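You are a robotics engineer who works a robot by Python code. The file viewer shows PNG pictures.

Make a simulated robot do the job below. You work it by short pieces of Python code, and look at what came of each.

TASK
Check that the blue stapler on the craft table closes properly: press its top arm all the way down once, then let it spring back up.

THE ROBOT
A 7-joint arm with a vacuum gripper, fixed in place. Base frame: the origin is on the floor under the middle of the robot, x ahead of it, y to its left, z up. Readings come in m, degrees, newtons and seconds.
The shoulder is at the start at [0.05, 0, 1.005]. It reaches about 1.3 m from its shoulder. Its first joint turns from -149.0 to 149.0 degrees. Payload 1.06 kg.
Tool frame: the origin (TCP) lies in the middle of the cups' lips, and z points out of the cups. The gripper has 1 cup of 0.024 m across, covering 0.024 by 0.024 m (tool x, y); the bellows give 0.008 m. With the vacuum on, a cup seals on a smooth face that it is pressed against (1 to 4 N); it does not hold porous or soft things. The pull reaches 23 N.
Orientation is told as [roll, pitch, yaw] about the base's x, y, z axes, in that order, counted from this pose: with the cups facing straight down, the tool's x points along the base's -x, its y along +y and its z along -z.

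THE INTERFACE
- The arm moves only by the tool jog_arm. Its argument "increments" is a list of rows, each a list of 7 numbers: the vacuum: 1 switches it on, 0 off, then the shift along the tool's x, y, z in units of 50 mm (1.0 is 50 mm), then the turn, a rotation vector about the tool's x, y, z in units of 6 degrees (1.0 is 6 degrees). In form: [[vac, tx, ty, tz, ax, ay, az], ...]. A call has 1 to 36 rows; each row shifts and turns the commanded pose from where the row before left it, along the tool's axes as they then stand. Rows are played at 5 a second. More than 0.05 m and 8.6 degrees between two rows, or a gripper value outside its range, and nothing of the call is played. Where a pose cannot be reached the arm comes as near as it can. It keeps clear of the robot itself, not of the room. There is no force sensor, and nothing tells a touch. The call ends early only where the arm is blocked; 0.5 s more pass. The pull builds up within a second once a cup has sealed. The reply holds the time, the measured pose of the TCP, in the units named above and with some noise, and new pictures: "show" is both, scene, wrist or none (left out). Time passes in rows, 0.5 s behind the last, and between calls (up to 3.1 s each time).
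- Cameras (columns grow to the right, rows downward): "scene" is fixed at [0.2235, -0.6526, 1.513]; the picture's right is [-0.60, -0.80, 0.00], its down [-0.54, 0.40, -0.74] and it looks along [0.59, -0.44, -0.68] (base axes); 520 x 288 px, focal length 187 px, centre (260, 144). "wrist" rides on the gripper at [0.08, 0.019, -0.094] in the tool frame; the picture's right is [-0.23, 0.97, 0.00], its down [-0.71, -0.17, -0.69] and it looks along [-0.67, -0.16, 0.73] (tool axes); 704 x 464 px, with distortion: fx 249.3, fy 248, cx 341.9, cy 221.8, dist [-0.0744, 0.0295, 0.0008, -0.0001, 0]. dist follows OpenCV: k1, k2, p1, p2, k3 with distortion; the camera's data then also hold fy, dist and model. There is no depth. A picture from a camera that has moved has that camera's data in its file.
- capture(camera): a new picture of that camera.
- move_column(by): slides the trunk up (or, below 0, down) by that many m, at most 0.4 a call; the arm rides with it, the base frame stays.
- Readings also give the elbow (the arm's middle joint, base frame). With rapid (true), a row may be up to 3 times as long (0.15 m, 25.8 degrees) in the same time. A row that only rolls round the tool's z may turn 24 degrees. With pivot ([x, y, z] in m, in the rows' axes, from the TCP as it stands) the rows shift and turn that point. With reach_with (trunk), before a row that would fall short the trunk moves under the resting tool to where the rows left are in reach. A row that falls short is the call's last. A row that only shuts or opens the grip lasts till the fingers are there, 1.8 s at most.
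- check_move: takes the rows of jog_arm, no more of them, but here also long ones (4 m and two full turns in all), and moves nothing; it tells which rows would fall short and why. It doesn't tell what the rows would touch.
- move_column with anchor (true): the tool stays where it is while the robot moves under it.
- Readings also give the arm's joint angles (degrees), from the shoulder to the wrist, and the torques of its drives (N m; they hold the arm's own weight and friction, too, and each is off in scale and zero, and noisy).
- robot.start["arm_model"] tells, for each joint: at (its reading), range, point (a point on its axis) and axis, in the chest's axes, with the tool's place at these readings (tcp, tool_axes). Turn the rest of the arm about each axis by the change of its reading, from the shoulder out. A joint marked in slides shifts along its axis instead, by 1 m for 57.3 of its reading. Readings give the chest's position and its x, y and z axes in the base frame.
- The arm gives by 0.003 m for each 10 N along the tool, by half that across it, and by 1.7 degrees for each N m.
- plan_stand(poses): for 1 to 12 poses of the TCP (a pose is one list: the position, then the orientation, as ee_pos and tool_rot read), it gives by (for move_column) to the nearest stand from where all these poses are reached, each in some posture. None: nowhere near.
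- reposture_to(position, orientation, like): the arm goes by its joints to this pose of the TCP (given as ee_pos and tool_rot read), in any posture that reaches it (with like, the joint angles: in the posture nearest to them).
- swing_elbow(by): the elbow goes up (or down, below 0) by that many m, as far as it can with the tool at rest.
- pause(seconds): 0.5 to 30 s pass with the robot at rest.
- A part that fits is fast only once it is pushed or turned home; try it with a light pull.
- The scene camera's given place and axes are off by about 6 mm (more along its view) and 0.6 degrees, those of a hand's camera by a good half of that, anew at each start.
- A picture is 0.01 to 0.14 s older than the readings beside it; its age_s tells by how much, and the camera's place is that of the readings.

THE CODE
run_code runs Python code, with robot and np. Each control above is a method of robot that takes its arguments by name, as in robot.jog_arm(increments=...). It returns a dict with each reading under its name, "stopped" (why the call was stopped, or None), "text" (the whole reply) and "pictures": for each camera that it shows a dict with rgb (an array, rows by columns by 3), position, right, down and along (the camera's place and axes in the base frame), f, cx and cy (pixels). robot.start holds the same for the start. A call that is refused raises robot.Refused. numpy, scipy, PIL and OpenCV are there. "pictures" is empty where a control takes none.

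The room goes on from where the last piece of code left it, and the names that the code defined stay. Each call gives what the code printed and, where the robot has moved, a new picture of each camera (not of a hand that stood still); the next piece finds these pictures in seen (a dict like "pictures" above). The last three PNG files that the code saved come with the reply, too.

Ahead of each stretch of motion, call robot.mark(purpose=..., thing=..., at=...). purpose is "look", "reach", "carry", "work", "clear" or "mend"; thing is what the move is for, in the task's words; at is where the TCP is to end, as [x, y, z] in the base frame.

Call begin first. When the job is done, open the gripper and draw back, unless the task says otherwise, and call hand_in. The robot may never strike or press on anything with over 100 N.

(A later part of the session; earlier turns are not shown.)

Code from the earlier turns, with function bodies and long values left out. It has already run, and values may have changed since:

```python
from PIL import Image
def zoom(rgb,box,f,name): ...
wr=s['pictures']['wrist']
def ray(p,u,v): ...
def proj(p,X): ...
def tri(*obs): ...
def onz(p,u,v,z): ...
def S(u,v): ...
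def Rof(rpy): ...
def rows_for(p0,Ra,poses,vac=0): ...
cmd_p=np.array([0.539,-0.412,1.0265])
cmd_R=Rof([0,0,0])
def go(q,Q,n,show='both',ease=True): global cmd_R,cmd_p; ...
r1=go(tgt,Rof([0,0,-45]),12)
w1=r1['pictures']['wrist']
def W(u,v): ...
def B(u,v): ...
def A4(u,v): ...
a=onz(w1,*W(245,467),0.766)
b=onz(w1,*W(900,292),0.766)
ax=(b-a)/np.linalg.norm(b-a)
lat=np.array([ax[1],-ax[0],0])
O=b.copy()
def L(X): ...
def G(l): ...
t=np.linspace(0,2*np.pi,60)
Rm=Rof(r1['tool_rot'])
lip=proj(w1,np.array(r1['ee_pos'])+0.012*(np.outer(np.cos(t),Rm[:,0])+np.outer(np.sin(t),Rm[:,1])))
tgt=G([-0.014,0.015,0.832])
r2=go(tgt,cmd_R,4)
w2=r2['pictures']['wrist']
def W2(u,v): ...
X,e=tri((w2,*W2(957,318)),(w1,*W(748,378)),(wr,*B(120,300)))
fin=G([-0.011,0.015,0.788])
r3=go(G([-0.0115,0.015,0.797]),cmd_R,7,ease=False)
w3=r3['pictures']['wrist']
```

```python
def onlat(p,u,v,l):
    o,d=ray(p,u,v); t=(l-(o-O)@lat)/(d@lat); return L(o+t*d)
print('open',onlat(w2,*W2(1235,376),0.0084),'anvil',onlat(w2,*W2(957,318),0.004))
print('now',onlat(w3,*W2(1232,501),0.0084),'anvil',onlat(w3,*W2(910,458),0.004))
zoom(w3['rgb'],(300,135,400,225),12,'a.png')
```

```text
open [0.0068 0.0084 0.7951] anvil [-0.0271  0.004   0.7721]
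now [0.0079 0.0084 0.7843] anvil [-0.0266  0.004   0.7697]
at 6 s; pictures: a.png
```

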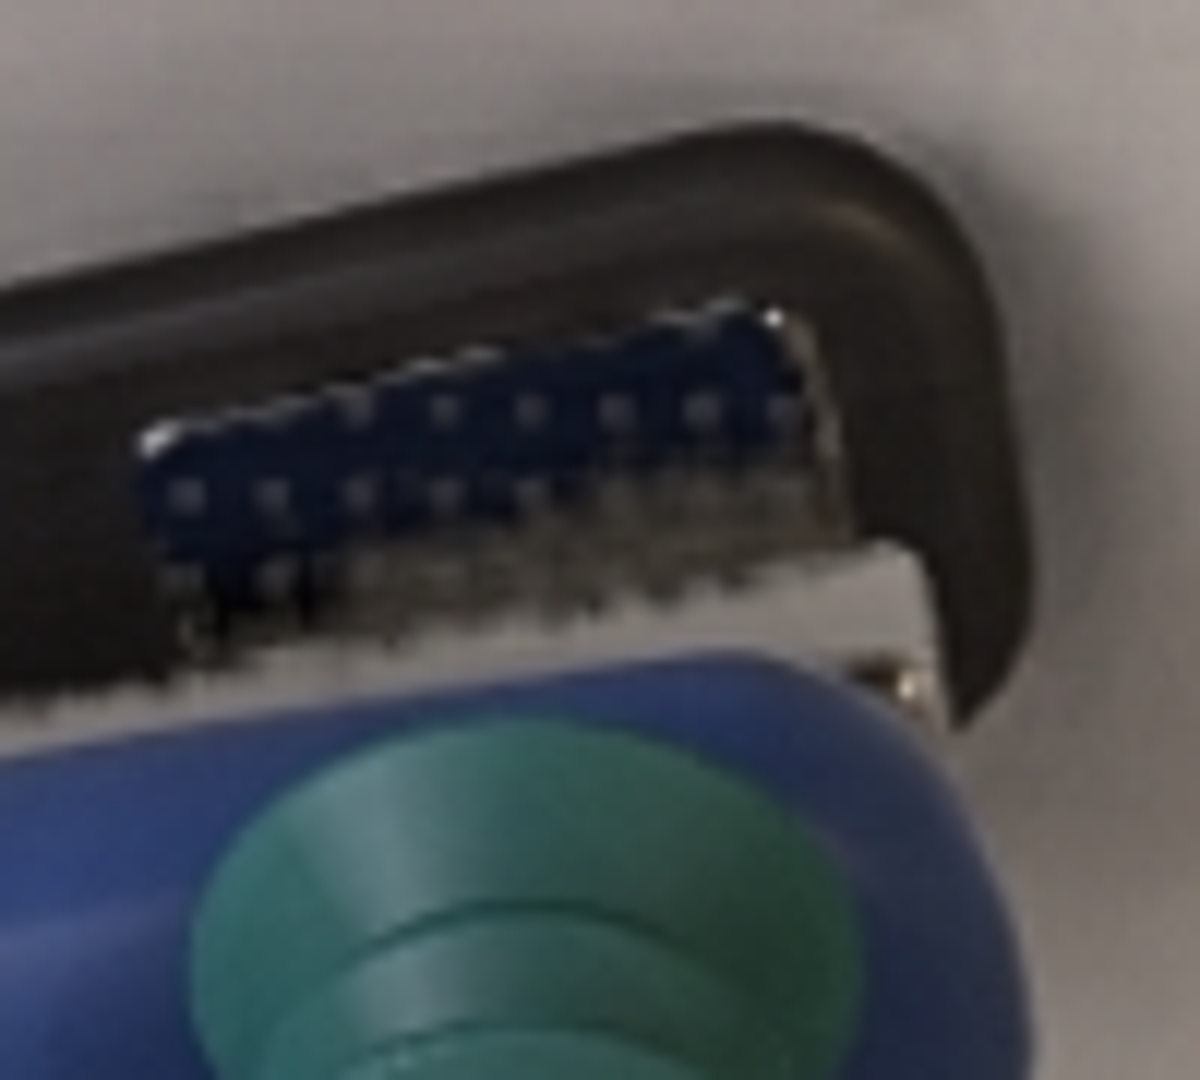

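```python
fin=G([-0.0095,0.015,0.780])
robot.mark(purpose='work',thing='top arm of the blue stapler',at=[float(x) for x in fin])
r4=go(fin,cmd_R,4,ease=False)
w4=r4['pictures']['wrist']
zoom(w4['rgb'],(110,100,410,300),5,'a.png')
zoom(w4['rgb'],(300,145,400,235),12,'b.png')
print(L(r4['ee_pos']))
```

```text
time: 7.2
ee_pos: [0.4557, -0.8001, 0.7833]
tool_rot: [-0.2, -0.2, -44.8]
joint angles: [63.2, 88.1, 10.2, 13.7, -0.1, -88.1, -18.3]
joint torques: [0.72, 22.61, 2.02, 0.91, -0.61, 0.6, 0.2]
elbow: [0.4097, -0.7141, 0.9781]
joints allow a turn about the tool's z of: [190.0, -150.0]
trunk travel left (down, up): [-0.5, 0.21]
chest position: [-0.0006, 0.0007, 1.0039]
chest axes: [[1.0, 0.0002, 0.0002], [-0.0002, 1.0, -0.0006], [-0.0002, 0.0006, 1.0]] 
stopped: None
[-0.0068  0.0145  0.7833]
at 7 s; pictures: scene, wrist, a.png, b.png
```

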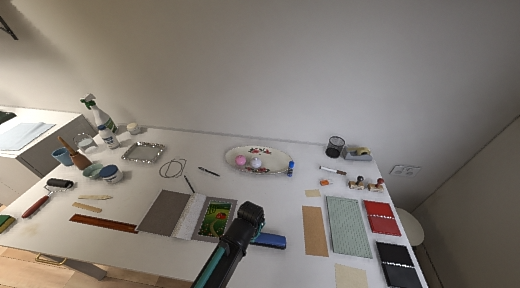

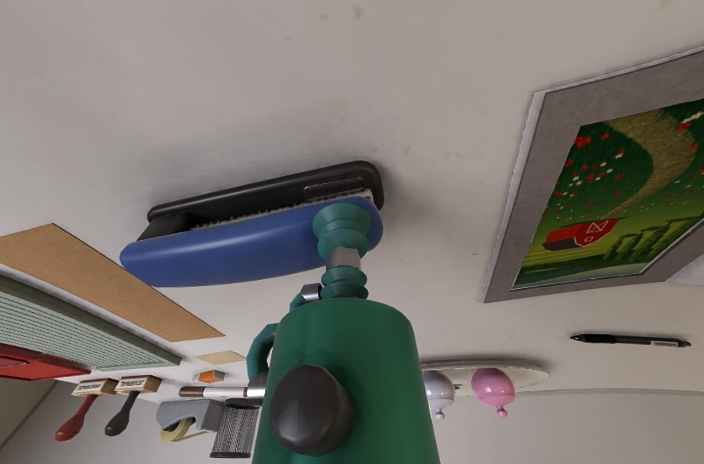

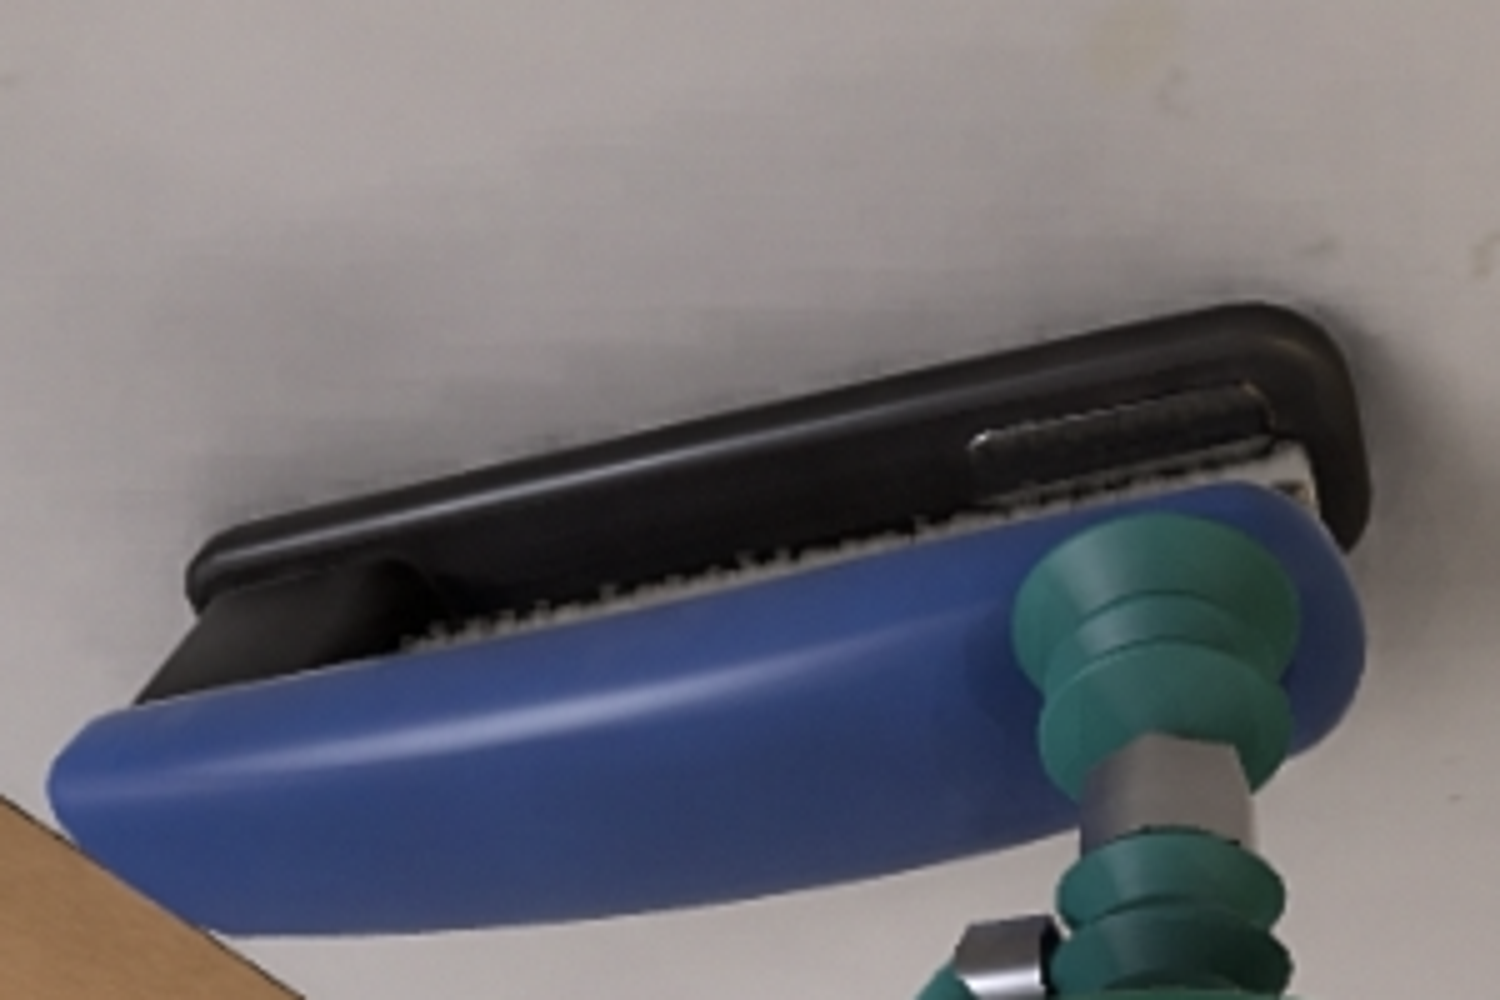

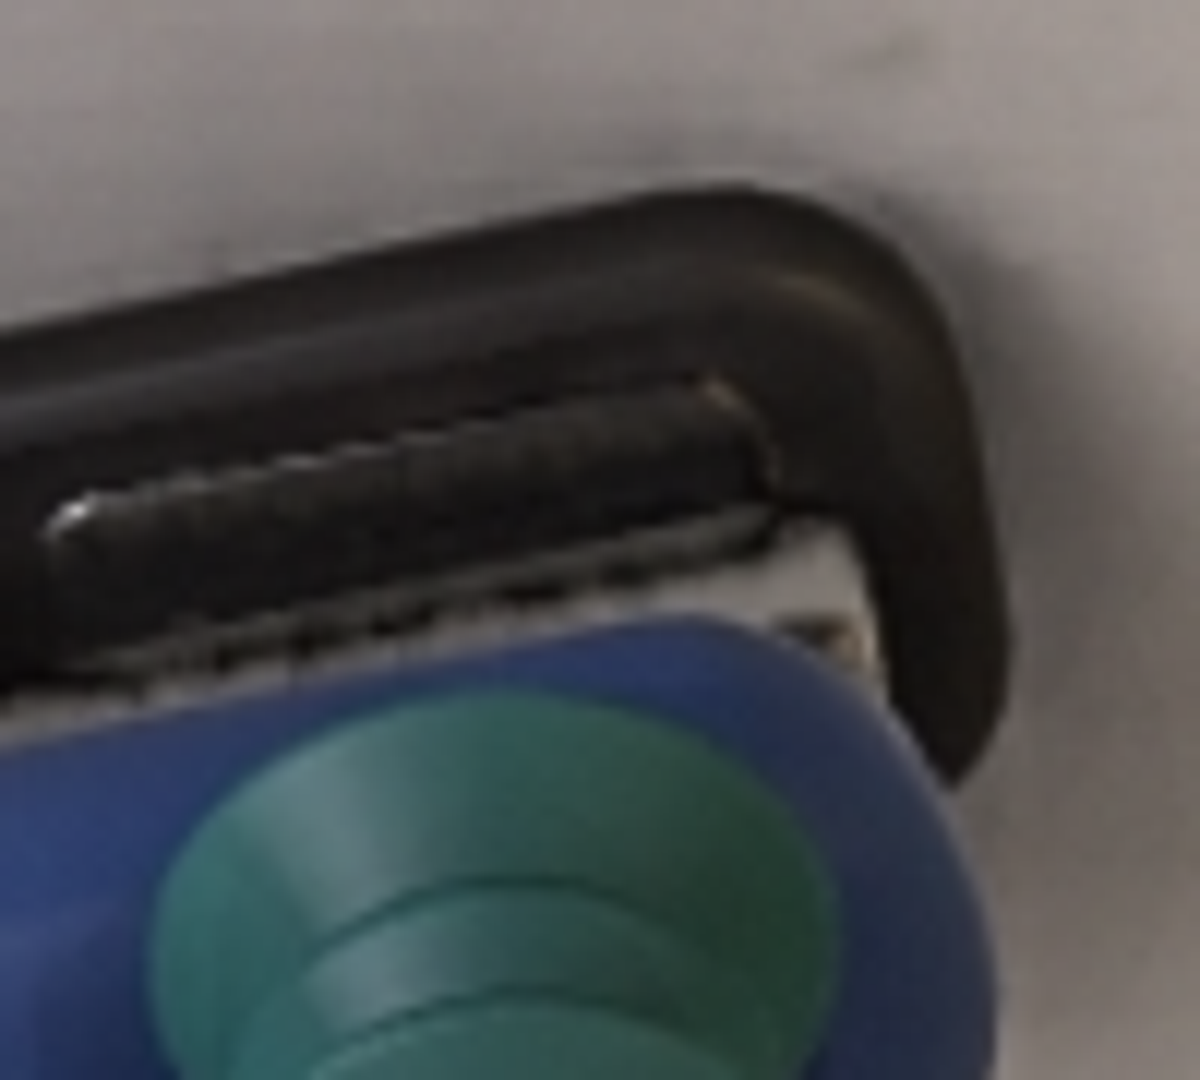

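```python
def W4(u,v): return (110+u/5-0.5,100+v/5-0.5)
print('before',onlat(w4,*W4(1303,447),0.0084),'anvil',onlat(w4,*W4(978,442),0.004))
fin=G([-0.0095,0.015,0.771])
robot.mark(purpose='work',thing='top arm of the blue stapler',at=[float(x) for x in fin])
r5=go(fin,cmd_R,3,ease=False)
w5=r5['pictures']['wrist']
zoom(w5['rgb'],(110,100,410,300),5,'a.png')
zoom(w5['rgb'],(300,145,400,235),12,'b.png')
print(L(r5['ee_pos']))
```

```text
before [0.0057 0.0084 0.7757] anvil [-0.0276  0.004   0.7699]
time: 8.0
ee_pos: [0.4558, -0.7997, 0.7806]
tool_rot: [-0.3, -0.4, -44.7]
joint angles: [63.1, 87.9, 10.2, 13.7, -0.2, -87.6, -18.2]
joint torques: [4.01, 11.06, 5.97, 4.99, -1.15, 1.07, 0.12]
elbow: [0.4105, -0.7103, 0.9769]
joints allow a turn about the tool's z of: [190.0, -150.0]
trunk travel left (down, up): [-0.5, 0.21]
chest position: [-0.0008, 0.0024, 1.0055]
chest axes: [[1.0, 0.0005, 0.0007], [-0.0005, 1.0, -0.002], [-0.0007, 0.002, 1.0]] 
stopped: None
[-0.0064  0.0143  0.7806]
at 8 s; pictures: scene, wrist, a.png, b.png
```

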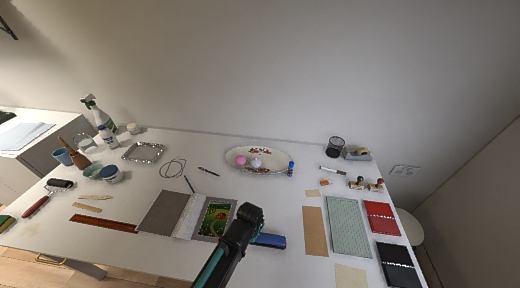

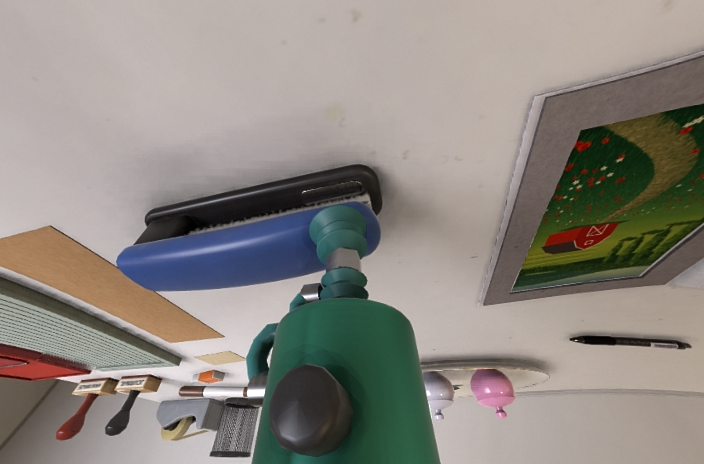

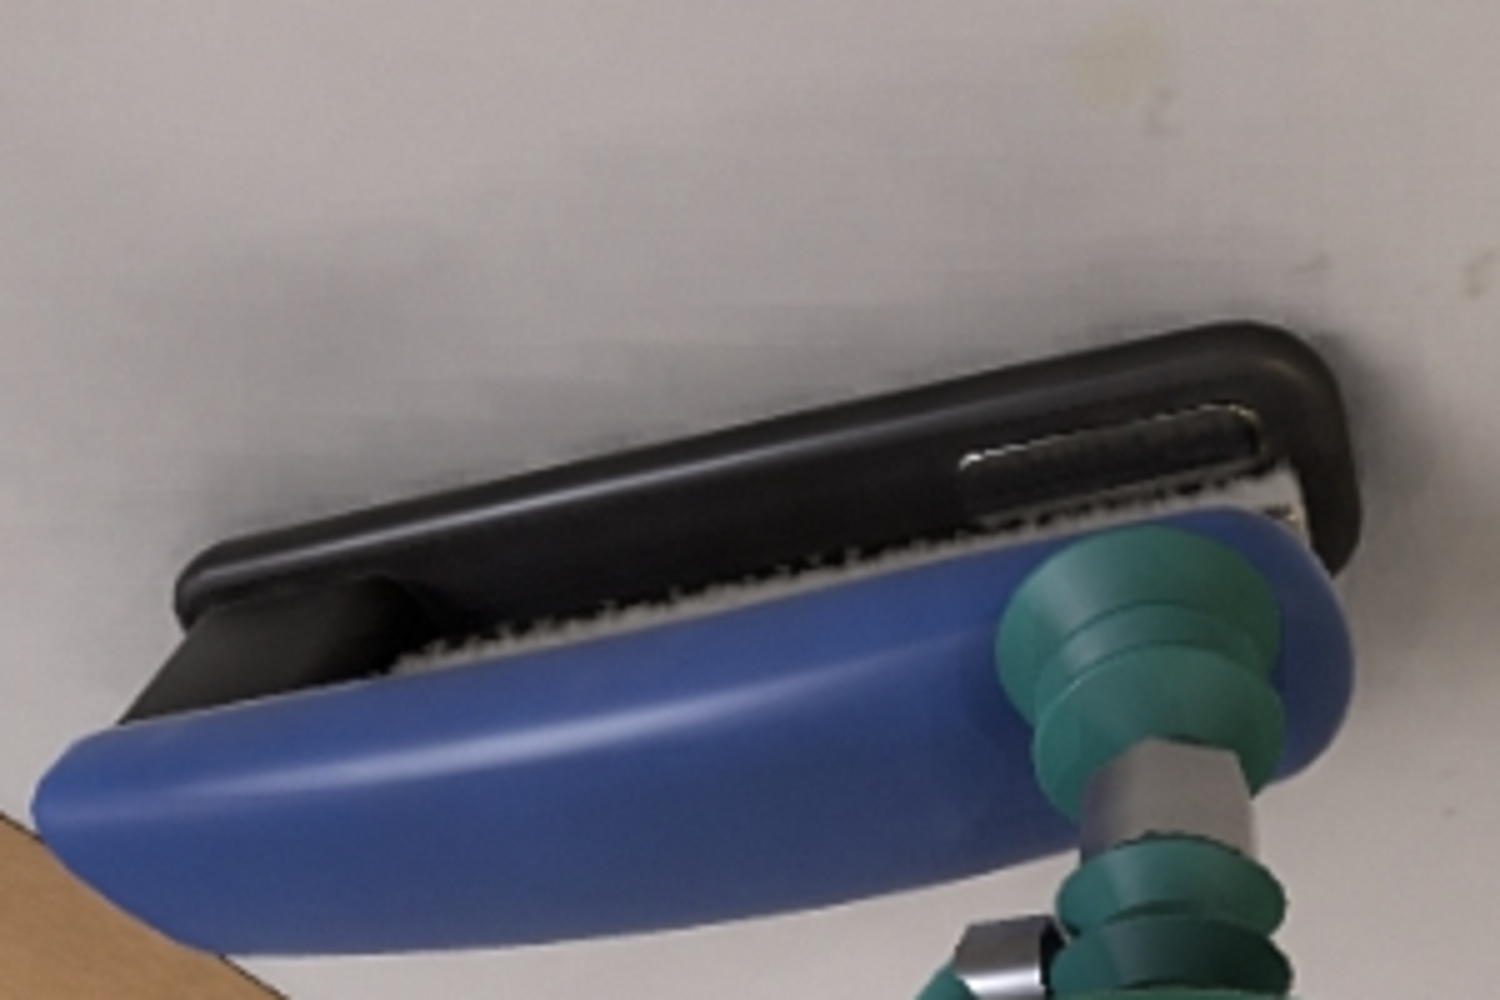

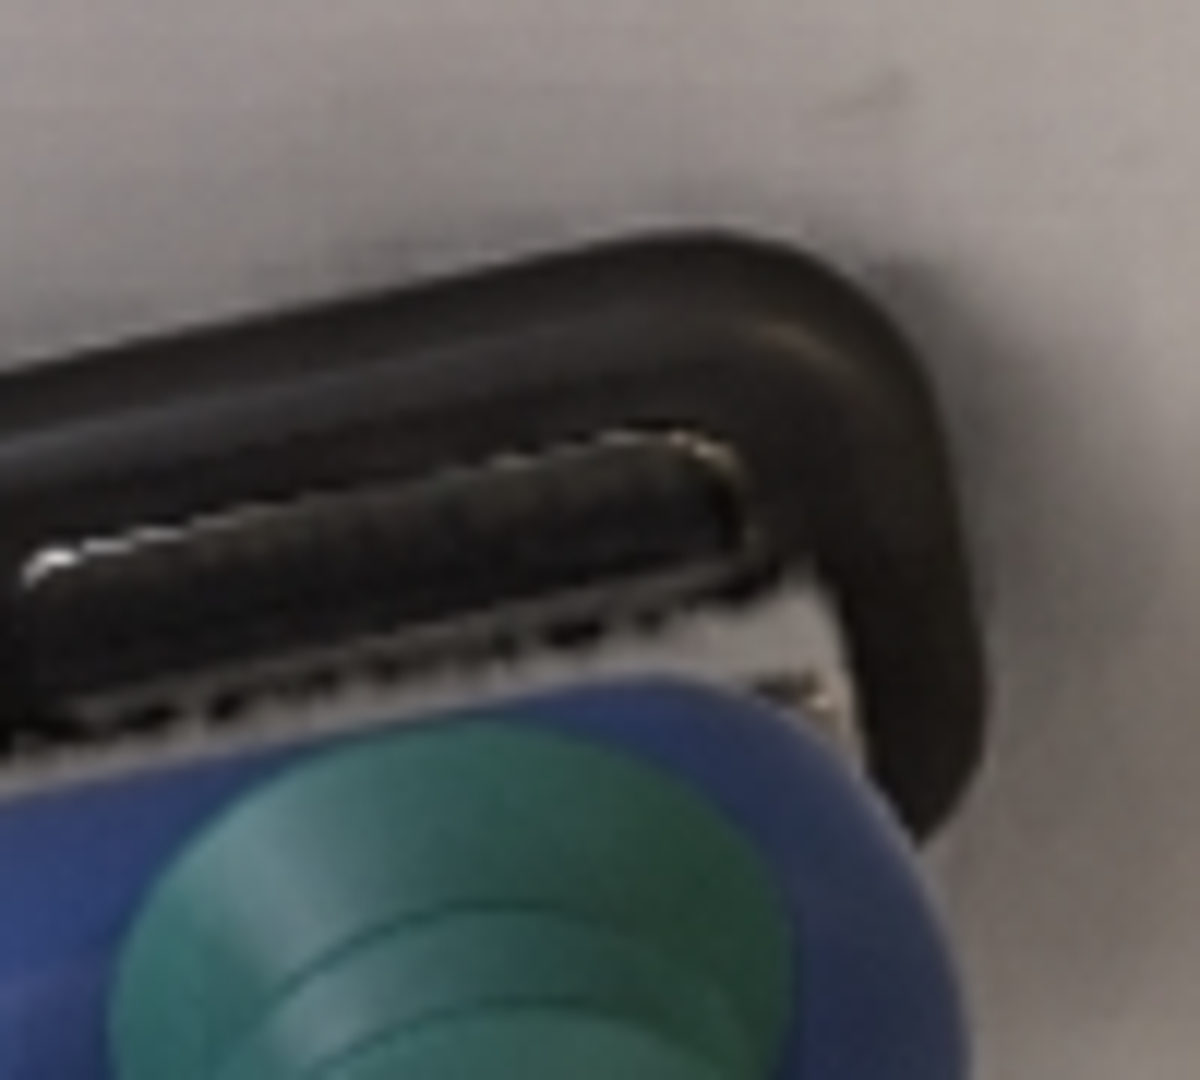

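```python
print('before',onlat(w5,*W4(1290,470),0.0084),'anvil',onlat(w5,*W4(968,461),0.004))
fin=G([-0.0085,0.0145,0.764])
robot.mark(purpose='work',thing='top arm of the blue stapler',at=[float(x) for x in G([-0.0065,0.0145,0.779])])
r6=go(fin,cmd_R,3,ease=False)
w6=r6['pictures']['wrist']
zoom(w6['rgb'],(110,100,410,300),5,'a.png')
zoom(w6['rgb'],(300,145,400,235),12,'b.png')
print(L(r6['ee_pos']))
```

```text
before [0.0063 0.0084 0.7773] anvil [-0.0257  0.004   0.7714]
time: 9.0
ee_pos: [0.4536, -0.797, 0.7793]
tool_rot: [-0.5, -0.5, -44.8]
joint angles: [63.1, 87.8, 10.2, 13.7, -0.2, -87.4, -18.3]
joint torques: [2.61, 1.32, 7.28, 6.85, -0.78, 1.2, 0.16]
elbow: [0.4129, -0.7125, 0.9731]
joints allow a turn about the tool's z of: [190.0, -150.0]
trunk travel left (down, up): [-0.5, 0.21]
chest position: [-0.0013, 0.0024, 1.0054]
chest axes: [[1.0, -0.0003, 0.0013], [0.0003, 1.0, -0.0028], [-0.0013, 0.0028, 1.0]] 
stopped: None
[-0.0061  0.0108  0.7793]
at 9 s; pictures: scene, wrist, a.png, b.png
```

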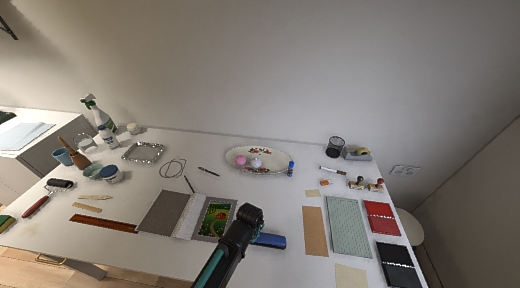

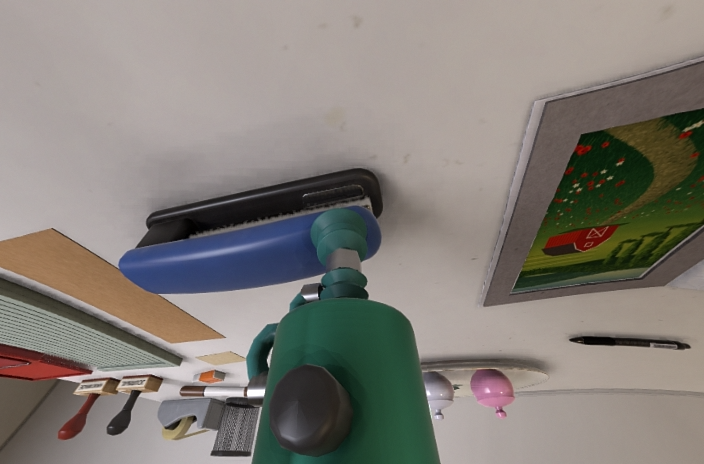

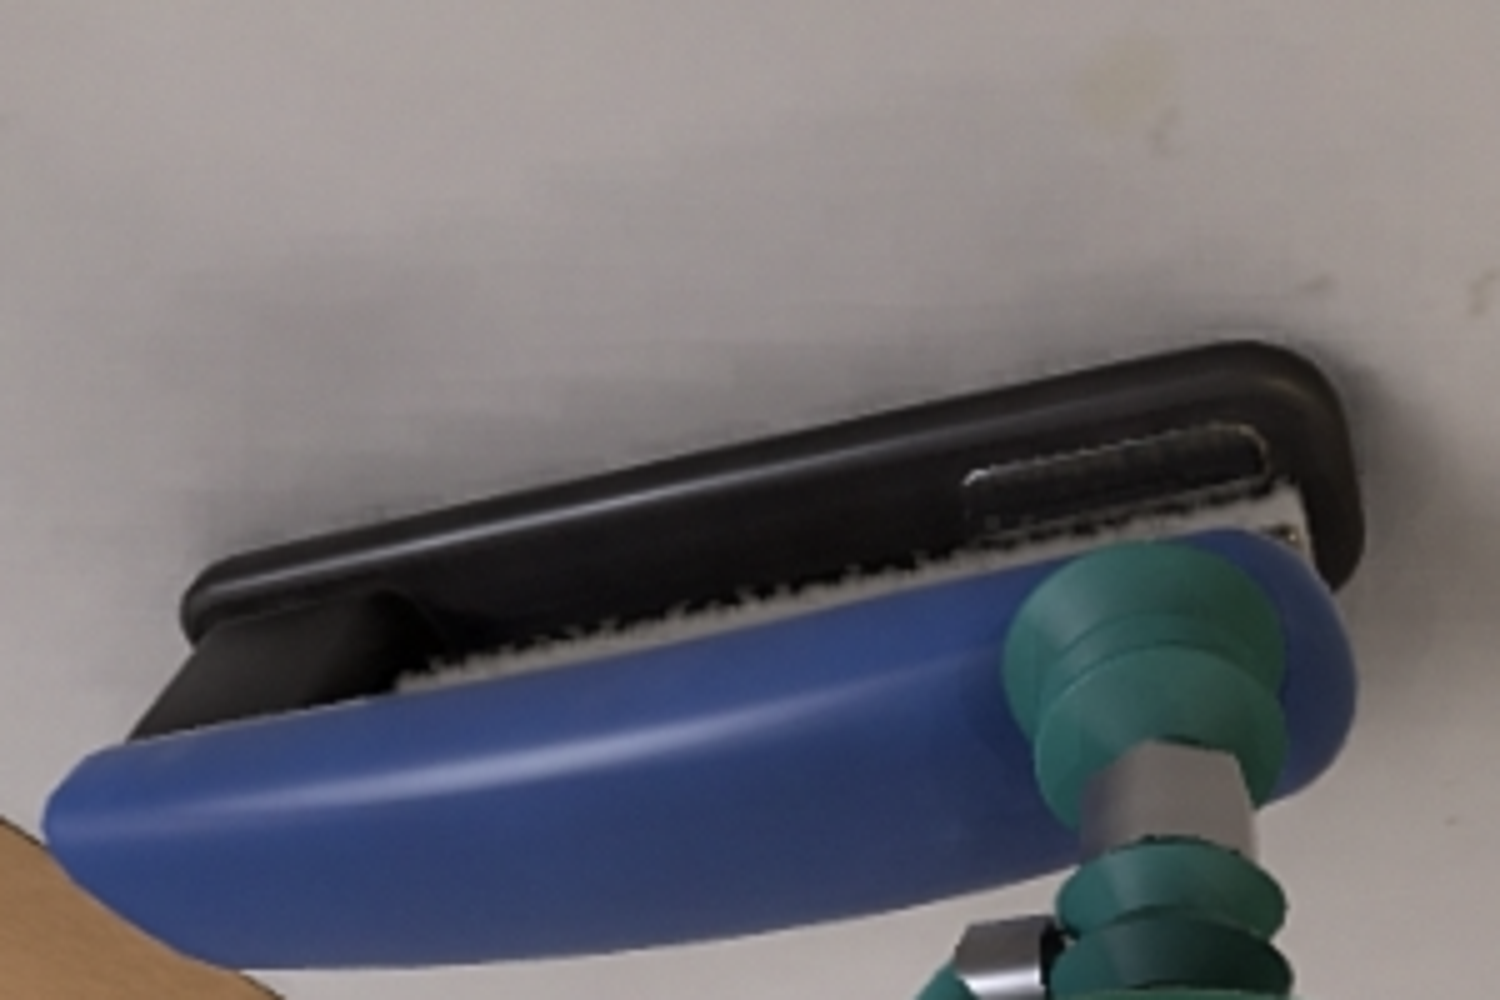

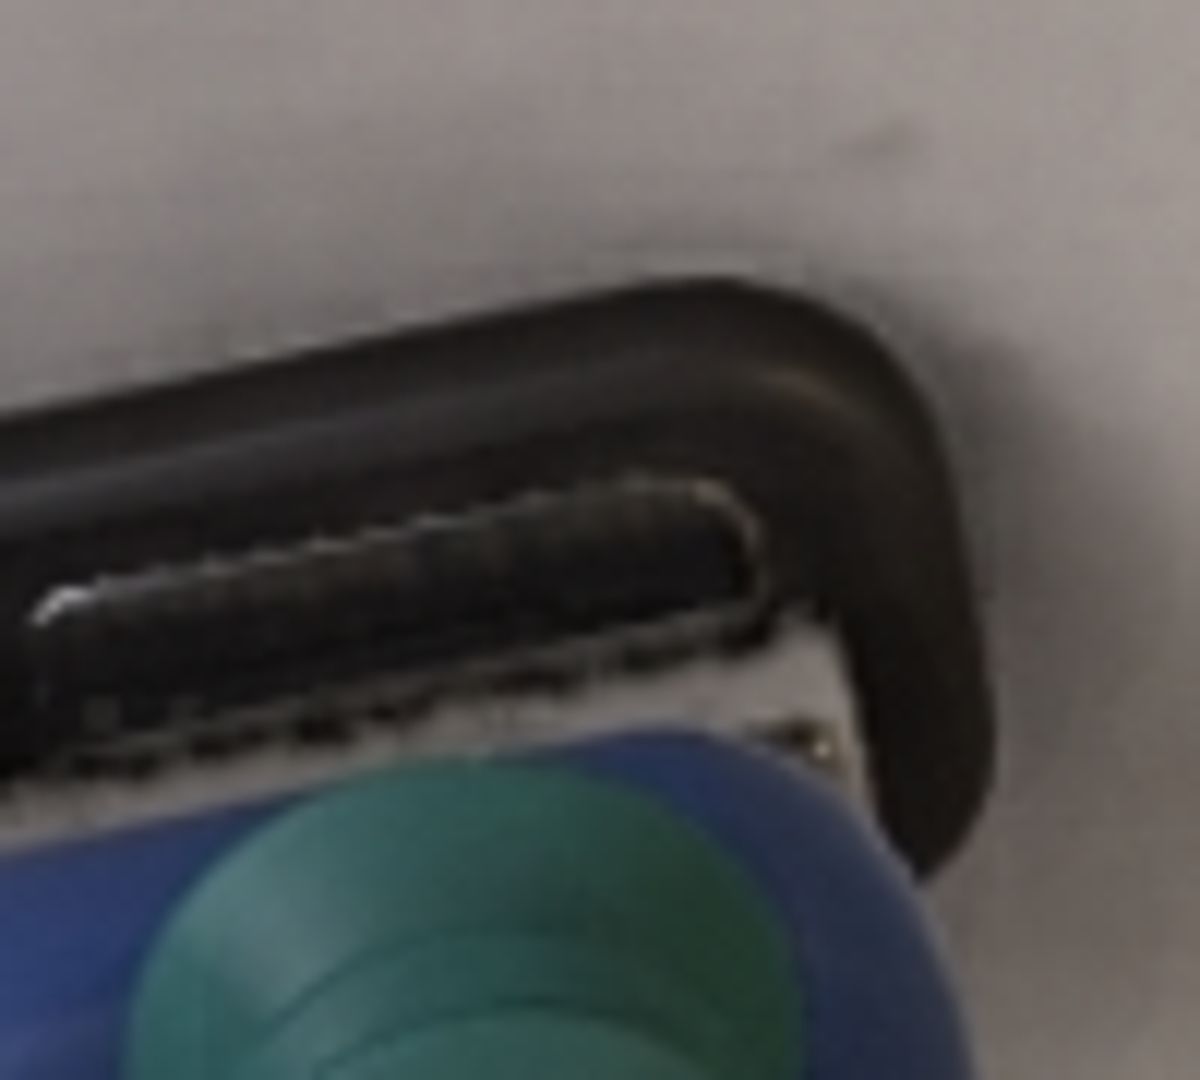

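```python
end=G([-0.0115,0.015,0.92])
robot.mark(purpose='clear',thing='blue stapler',at=[float(x) for x in end])
zs=[0.772,0.783,0.796,0.811,0.830,0.856,0.884,0.907,0.92]
poses=[(G([np.interp(z,[0.764,0.82],[-0.0085,-0.0115]),0.015,z]),cmd_R) for z in zs]
r7=robot.jog_arm(increments=rows_for(cmd_p,cmd_R,poses),show='both');cmd_p=end
print(r7['text'],r7['stopped'])
w7=r7['pictures']['wrist']
zoom(w7['rgb'],(170,40,450,260),5,'a.png')
im=Image.fromarray(w7['rgb']).crop((300,70,400,170)).resize((1200,1200),Image.BICUBIC)
from PIL import ImageDraw
d=ImageDraw.Draw(im)
for l in ([0.006,0.0084,0.7964],[-0.0269,0.004,0.7749],[0,0,0.766]):
    u,v=proj(w7,G(l));u=(u+.5-300)*12;v=(v+.5-70)*12;d.ellipse((u-7,v-7,u+7,v+7),outline='red',width=3)
im.save('b.png')
```

```text
time: 11.2
ee_pos: [0.4522, -0.8031, 0.9213]
tool_rot: [0.0, 0.1, -44.8]
joint angles: [63.4, 96.9, 10.5, 13.8, -0.1, -97.0, -18.5]
joint torques: [-1.68, 26.47, 5.23, 2.81, -0.07, 0.19, 0.2]
elbow: [0.4063, -0.7167, 1.1022]
joints allow a turn about the tool's z of: [190.0, -150.0]
trunk travel left (down, up): [-0.5, 0.21]
chest position: [-0.0006, 0.0005, 1.0057]
chest axes: [[1.0, 0.0001, 0.0], [-0.0001, 1.0, 0.0002], [0.0, -0.0002, 1.0]] None
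at 11 s; pictures: scene, wrist, a.png, b.png
```

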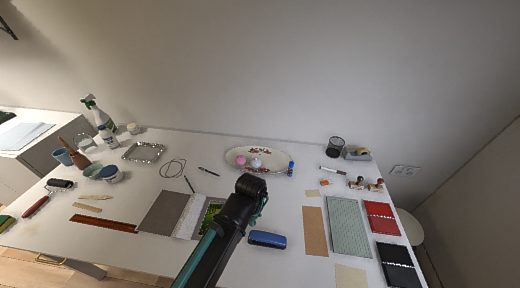

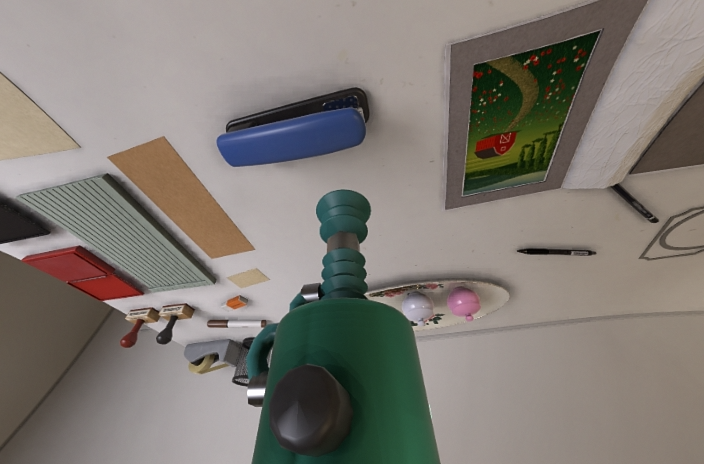

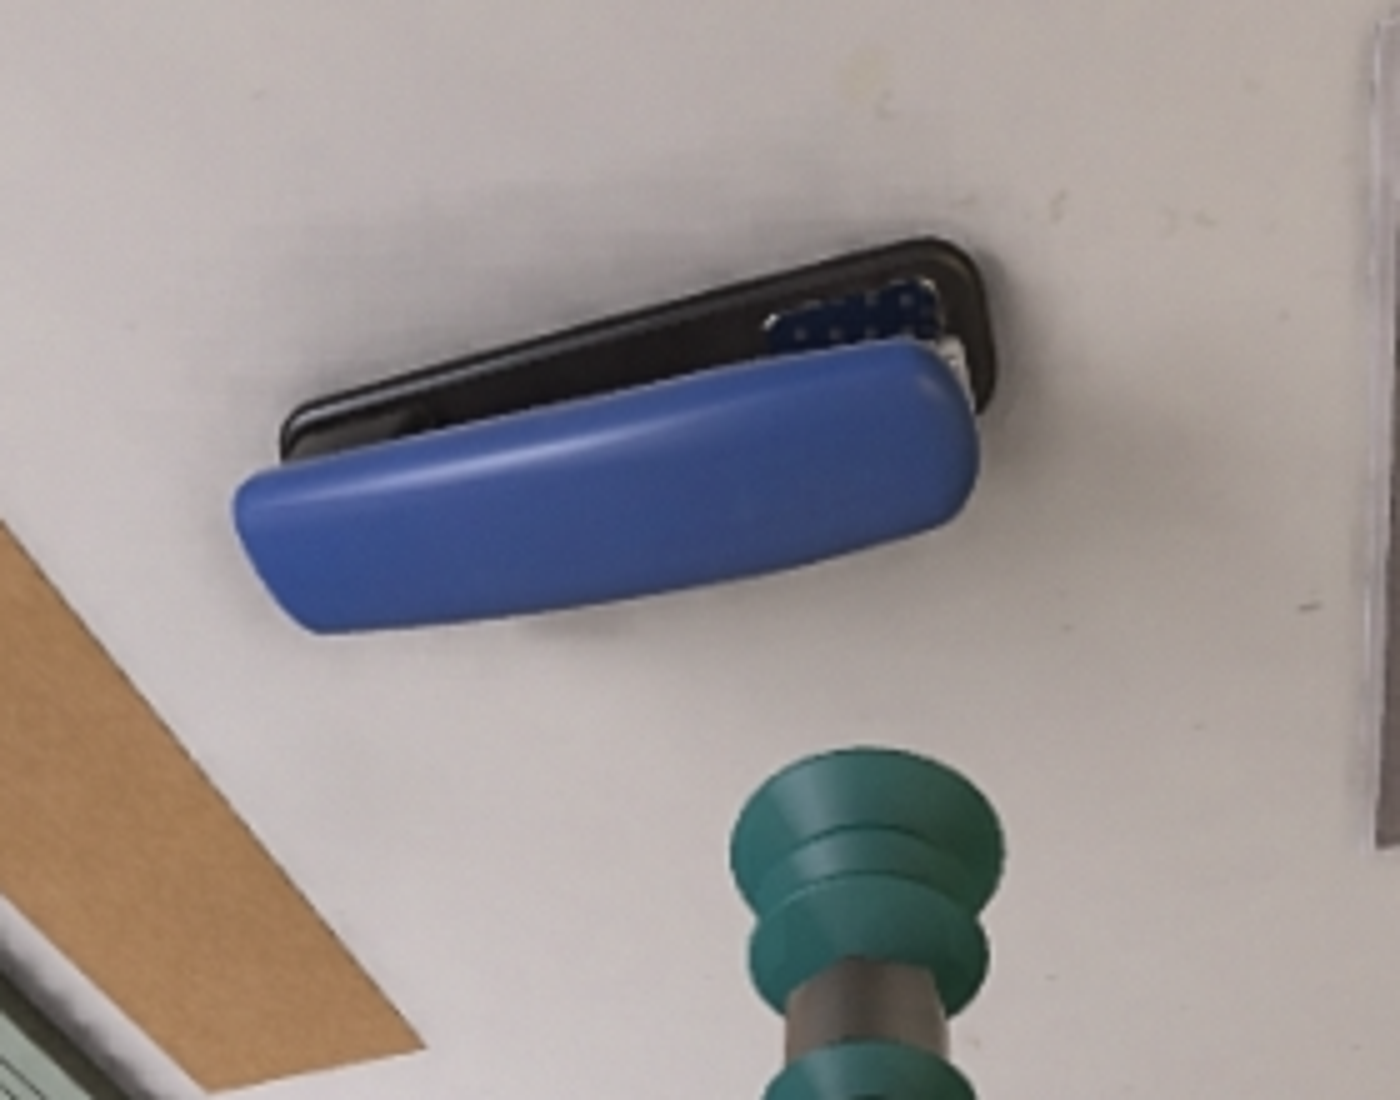

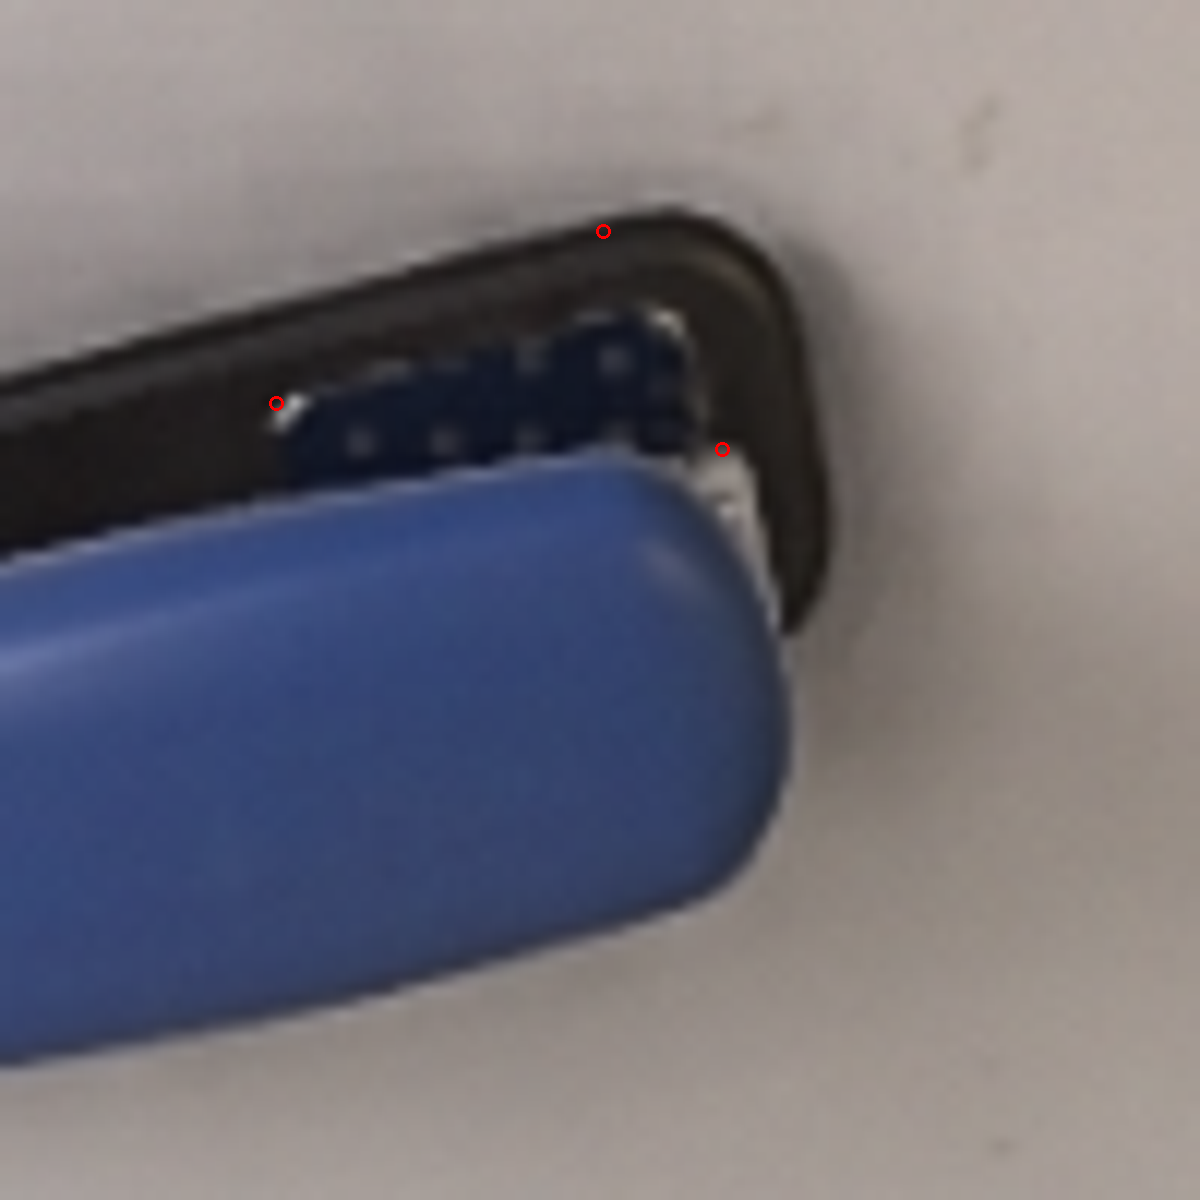

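Request:
hand_in()

```text
Handed in.
```

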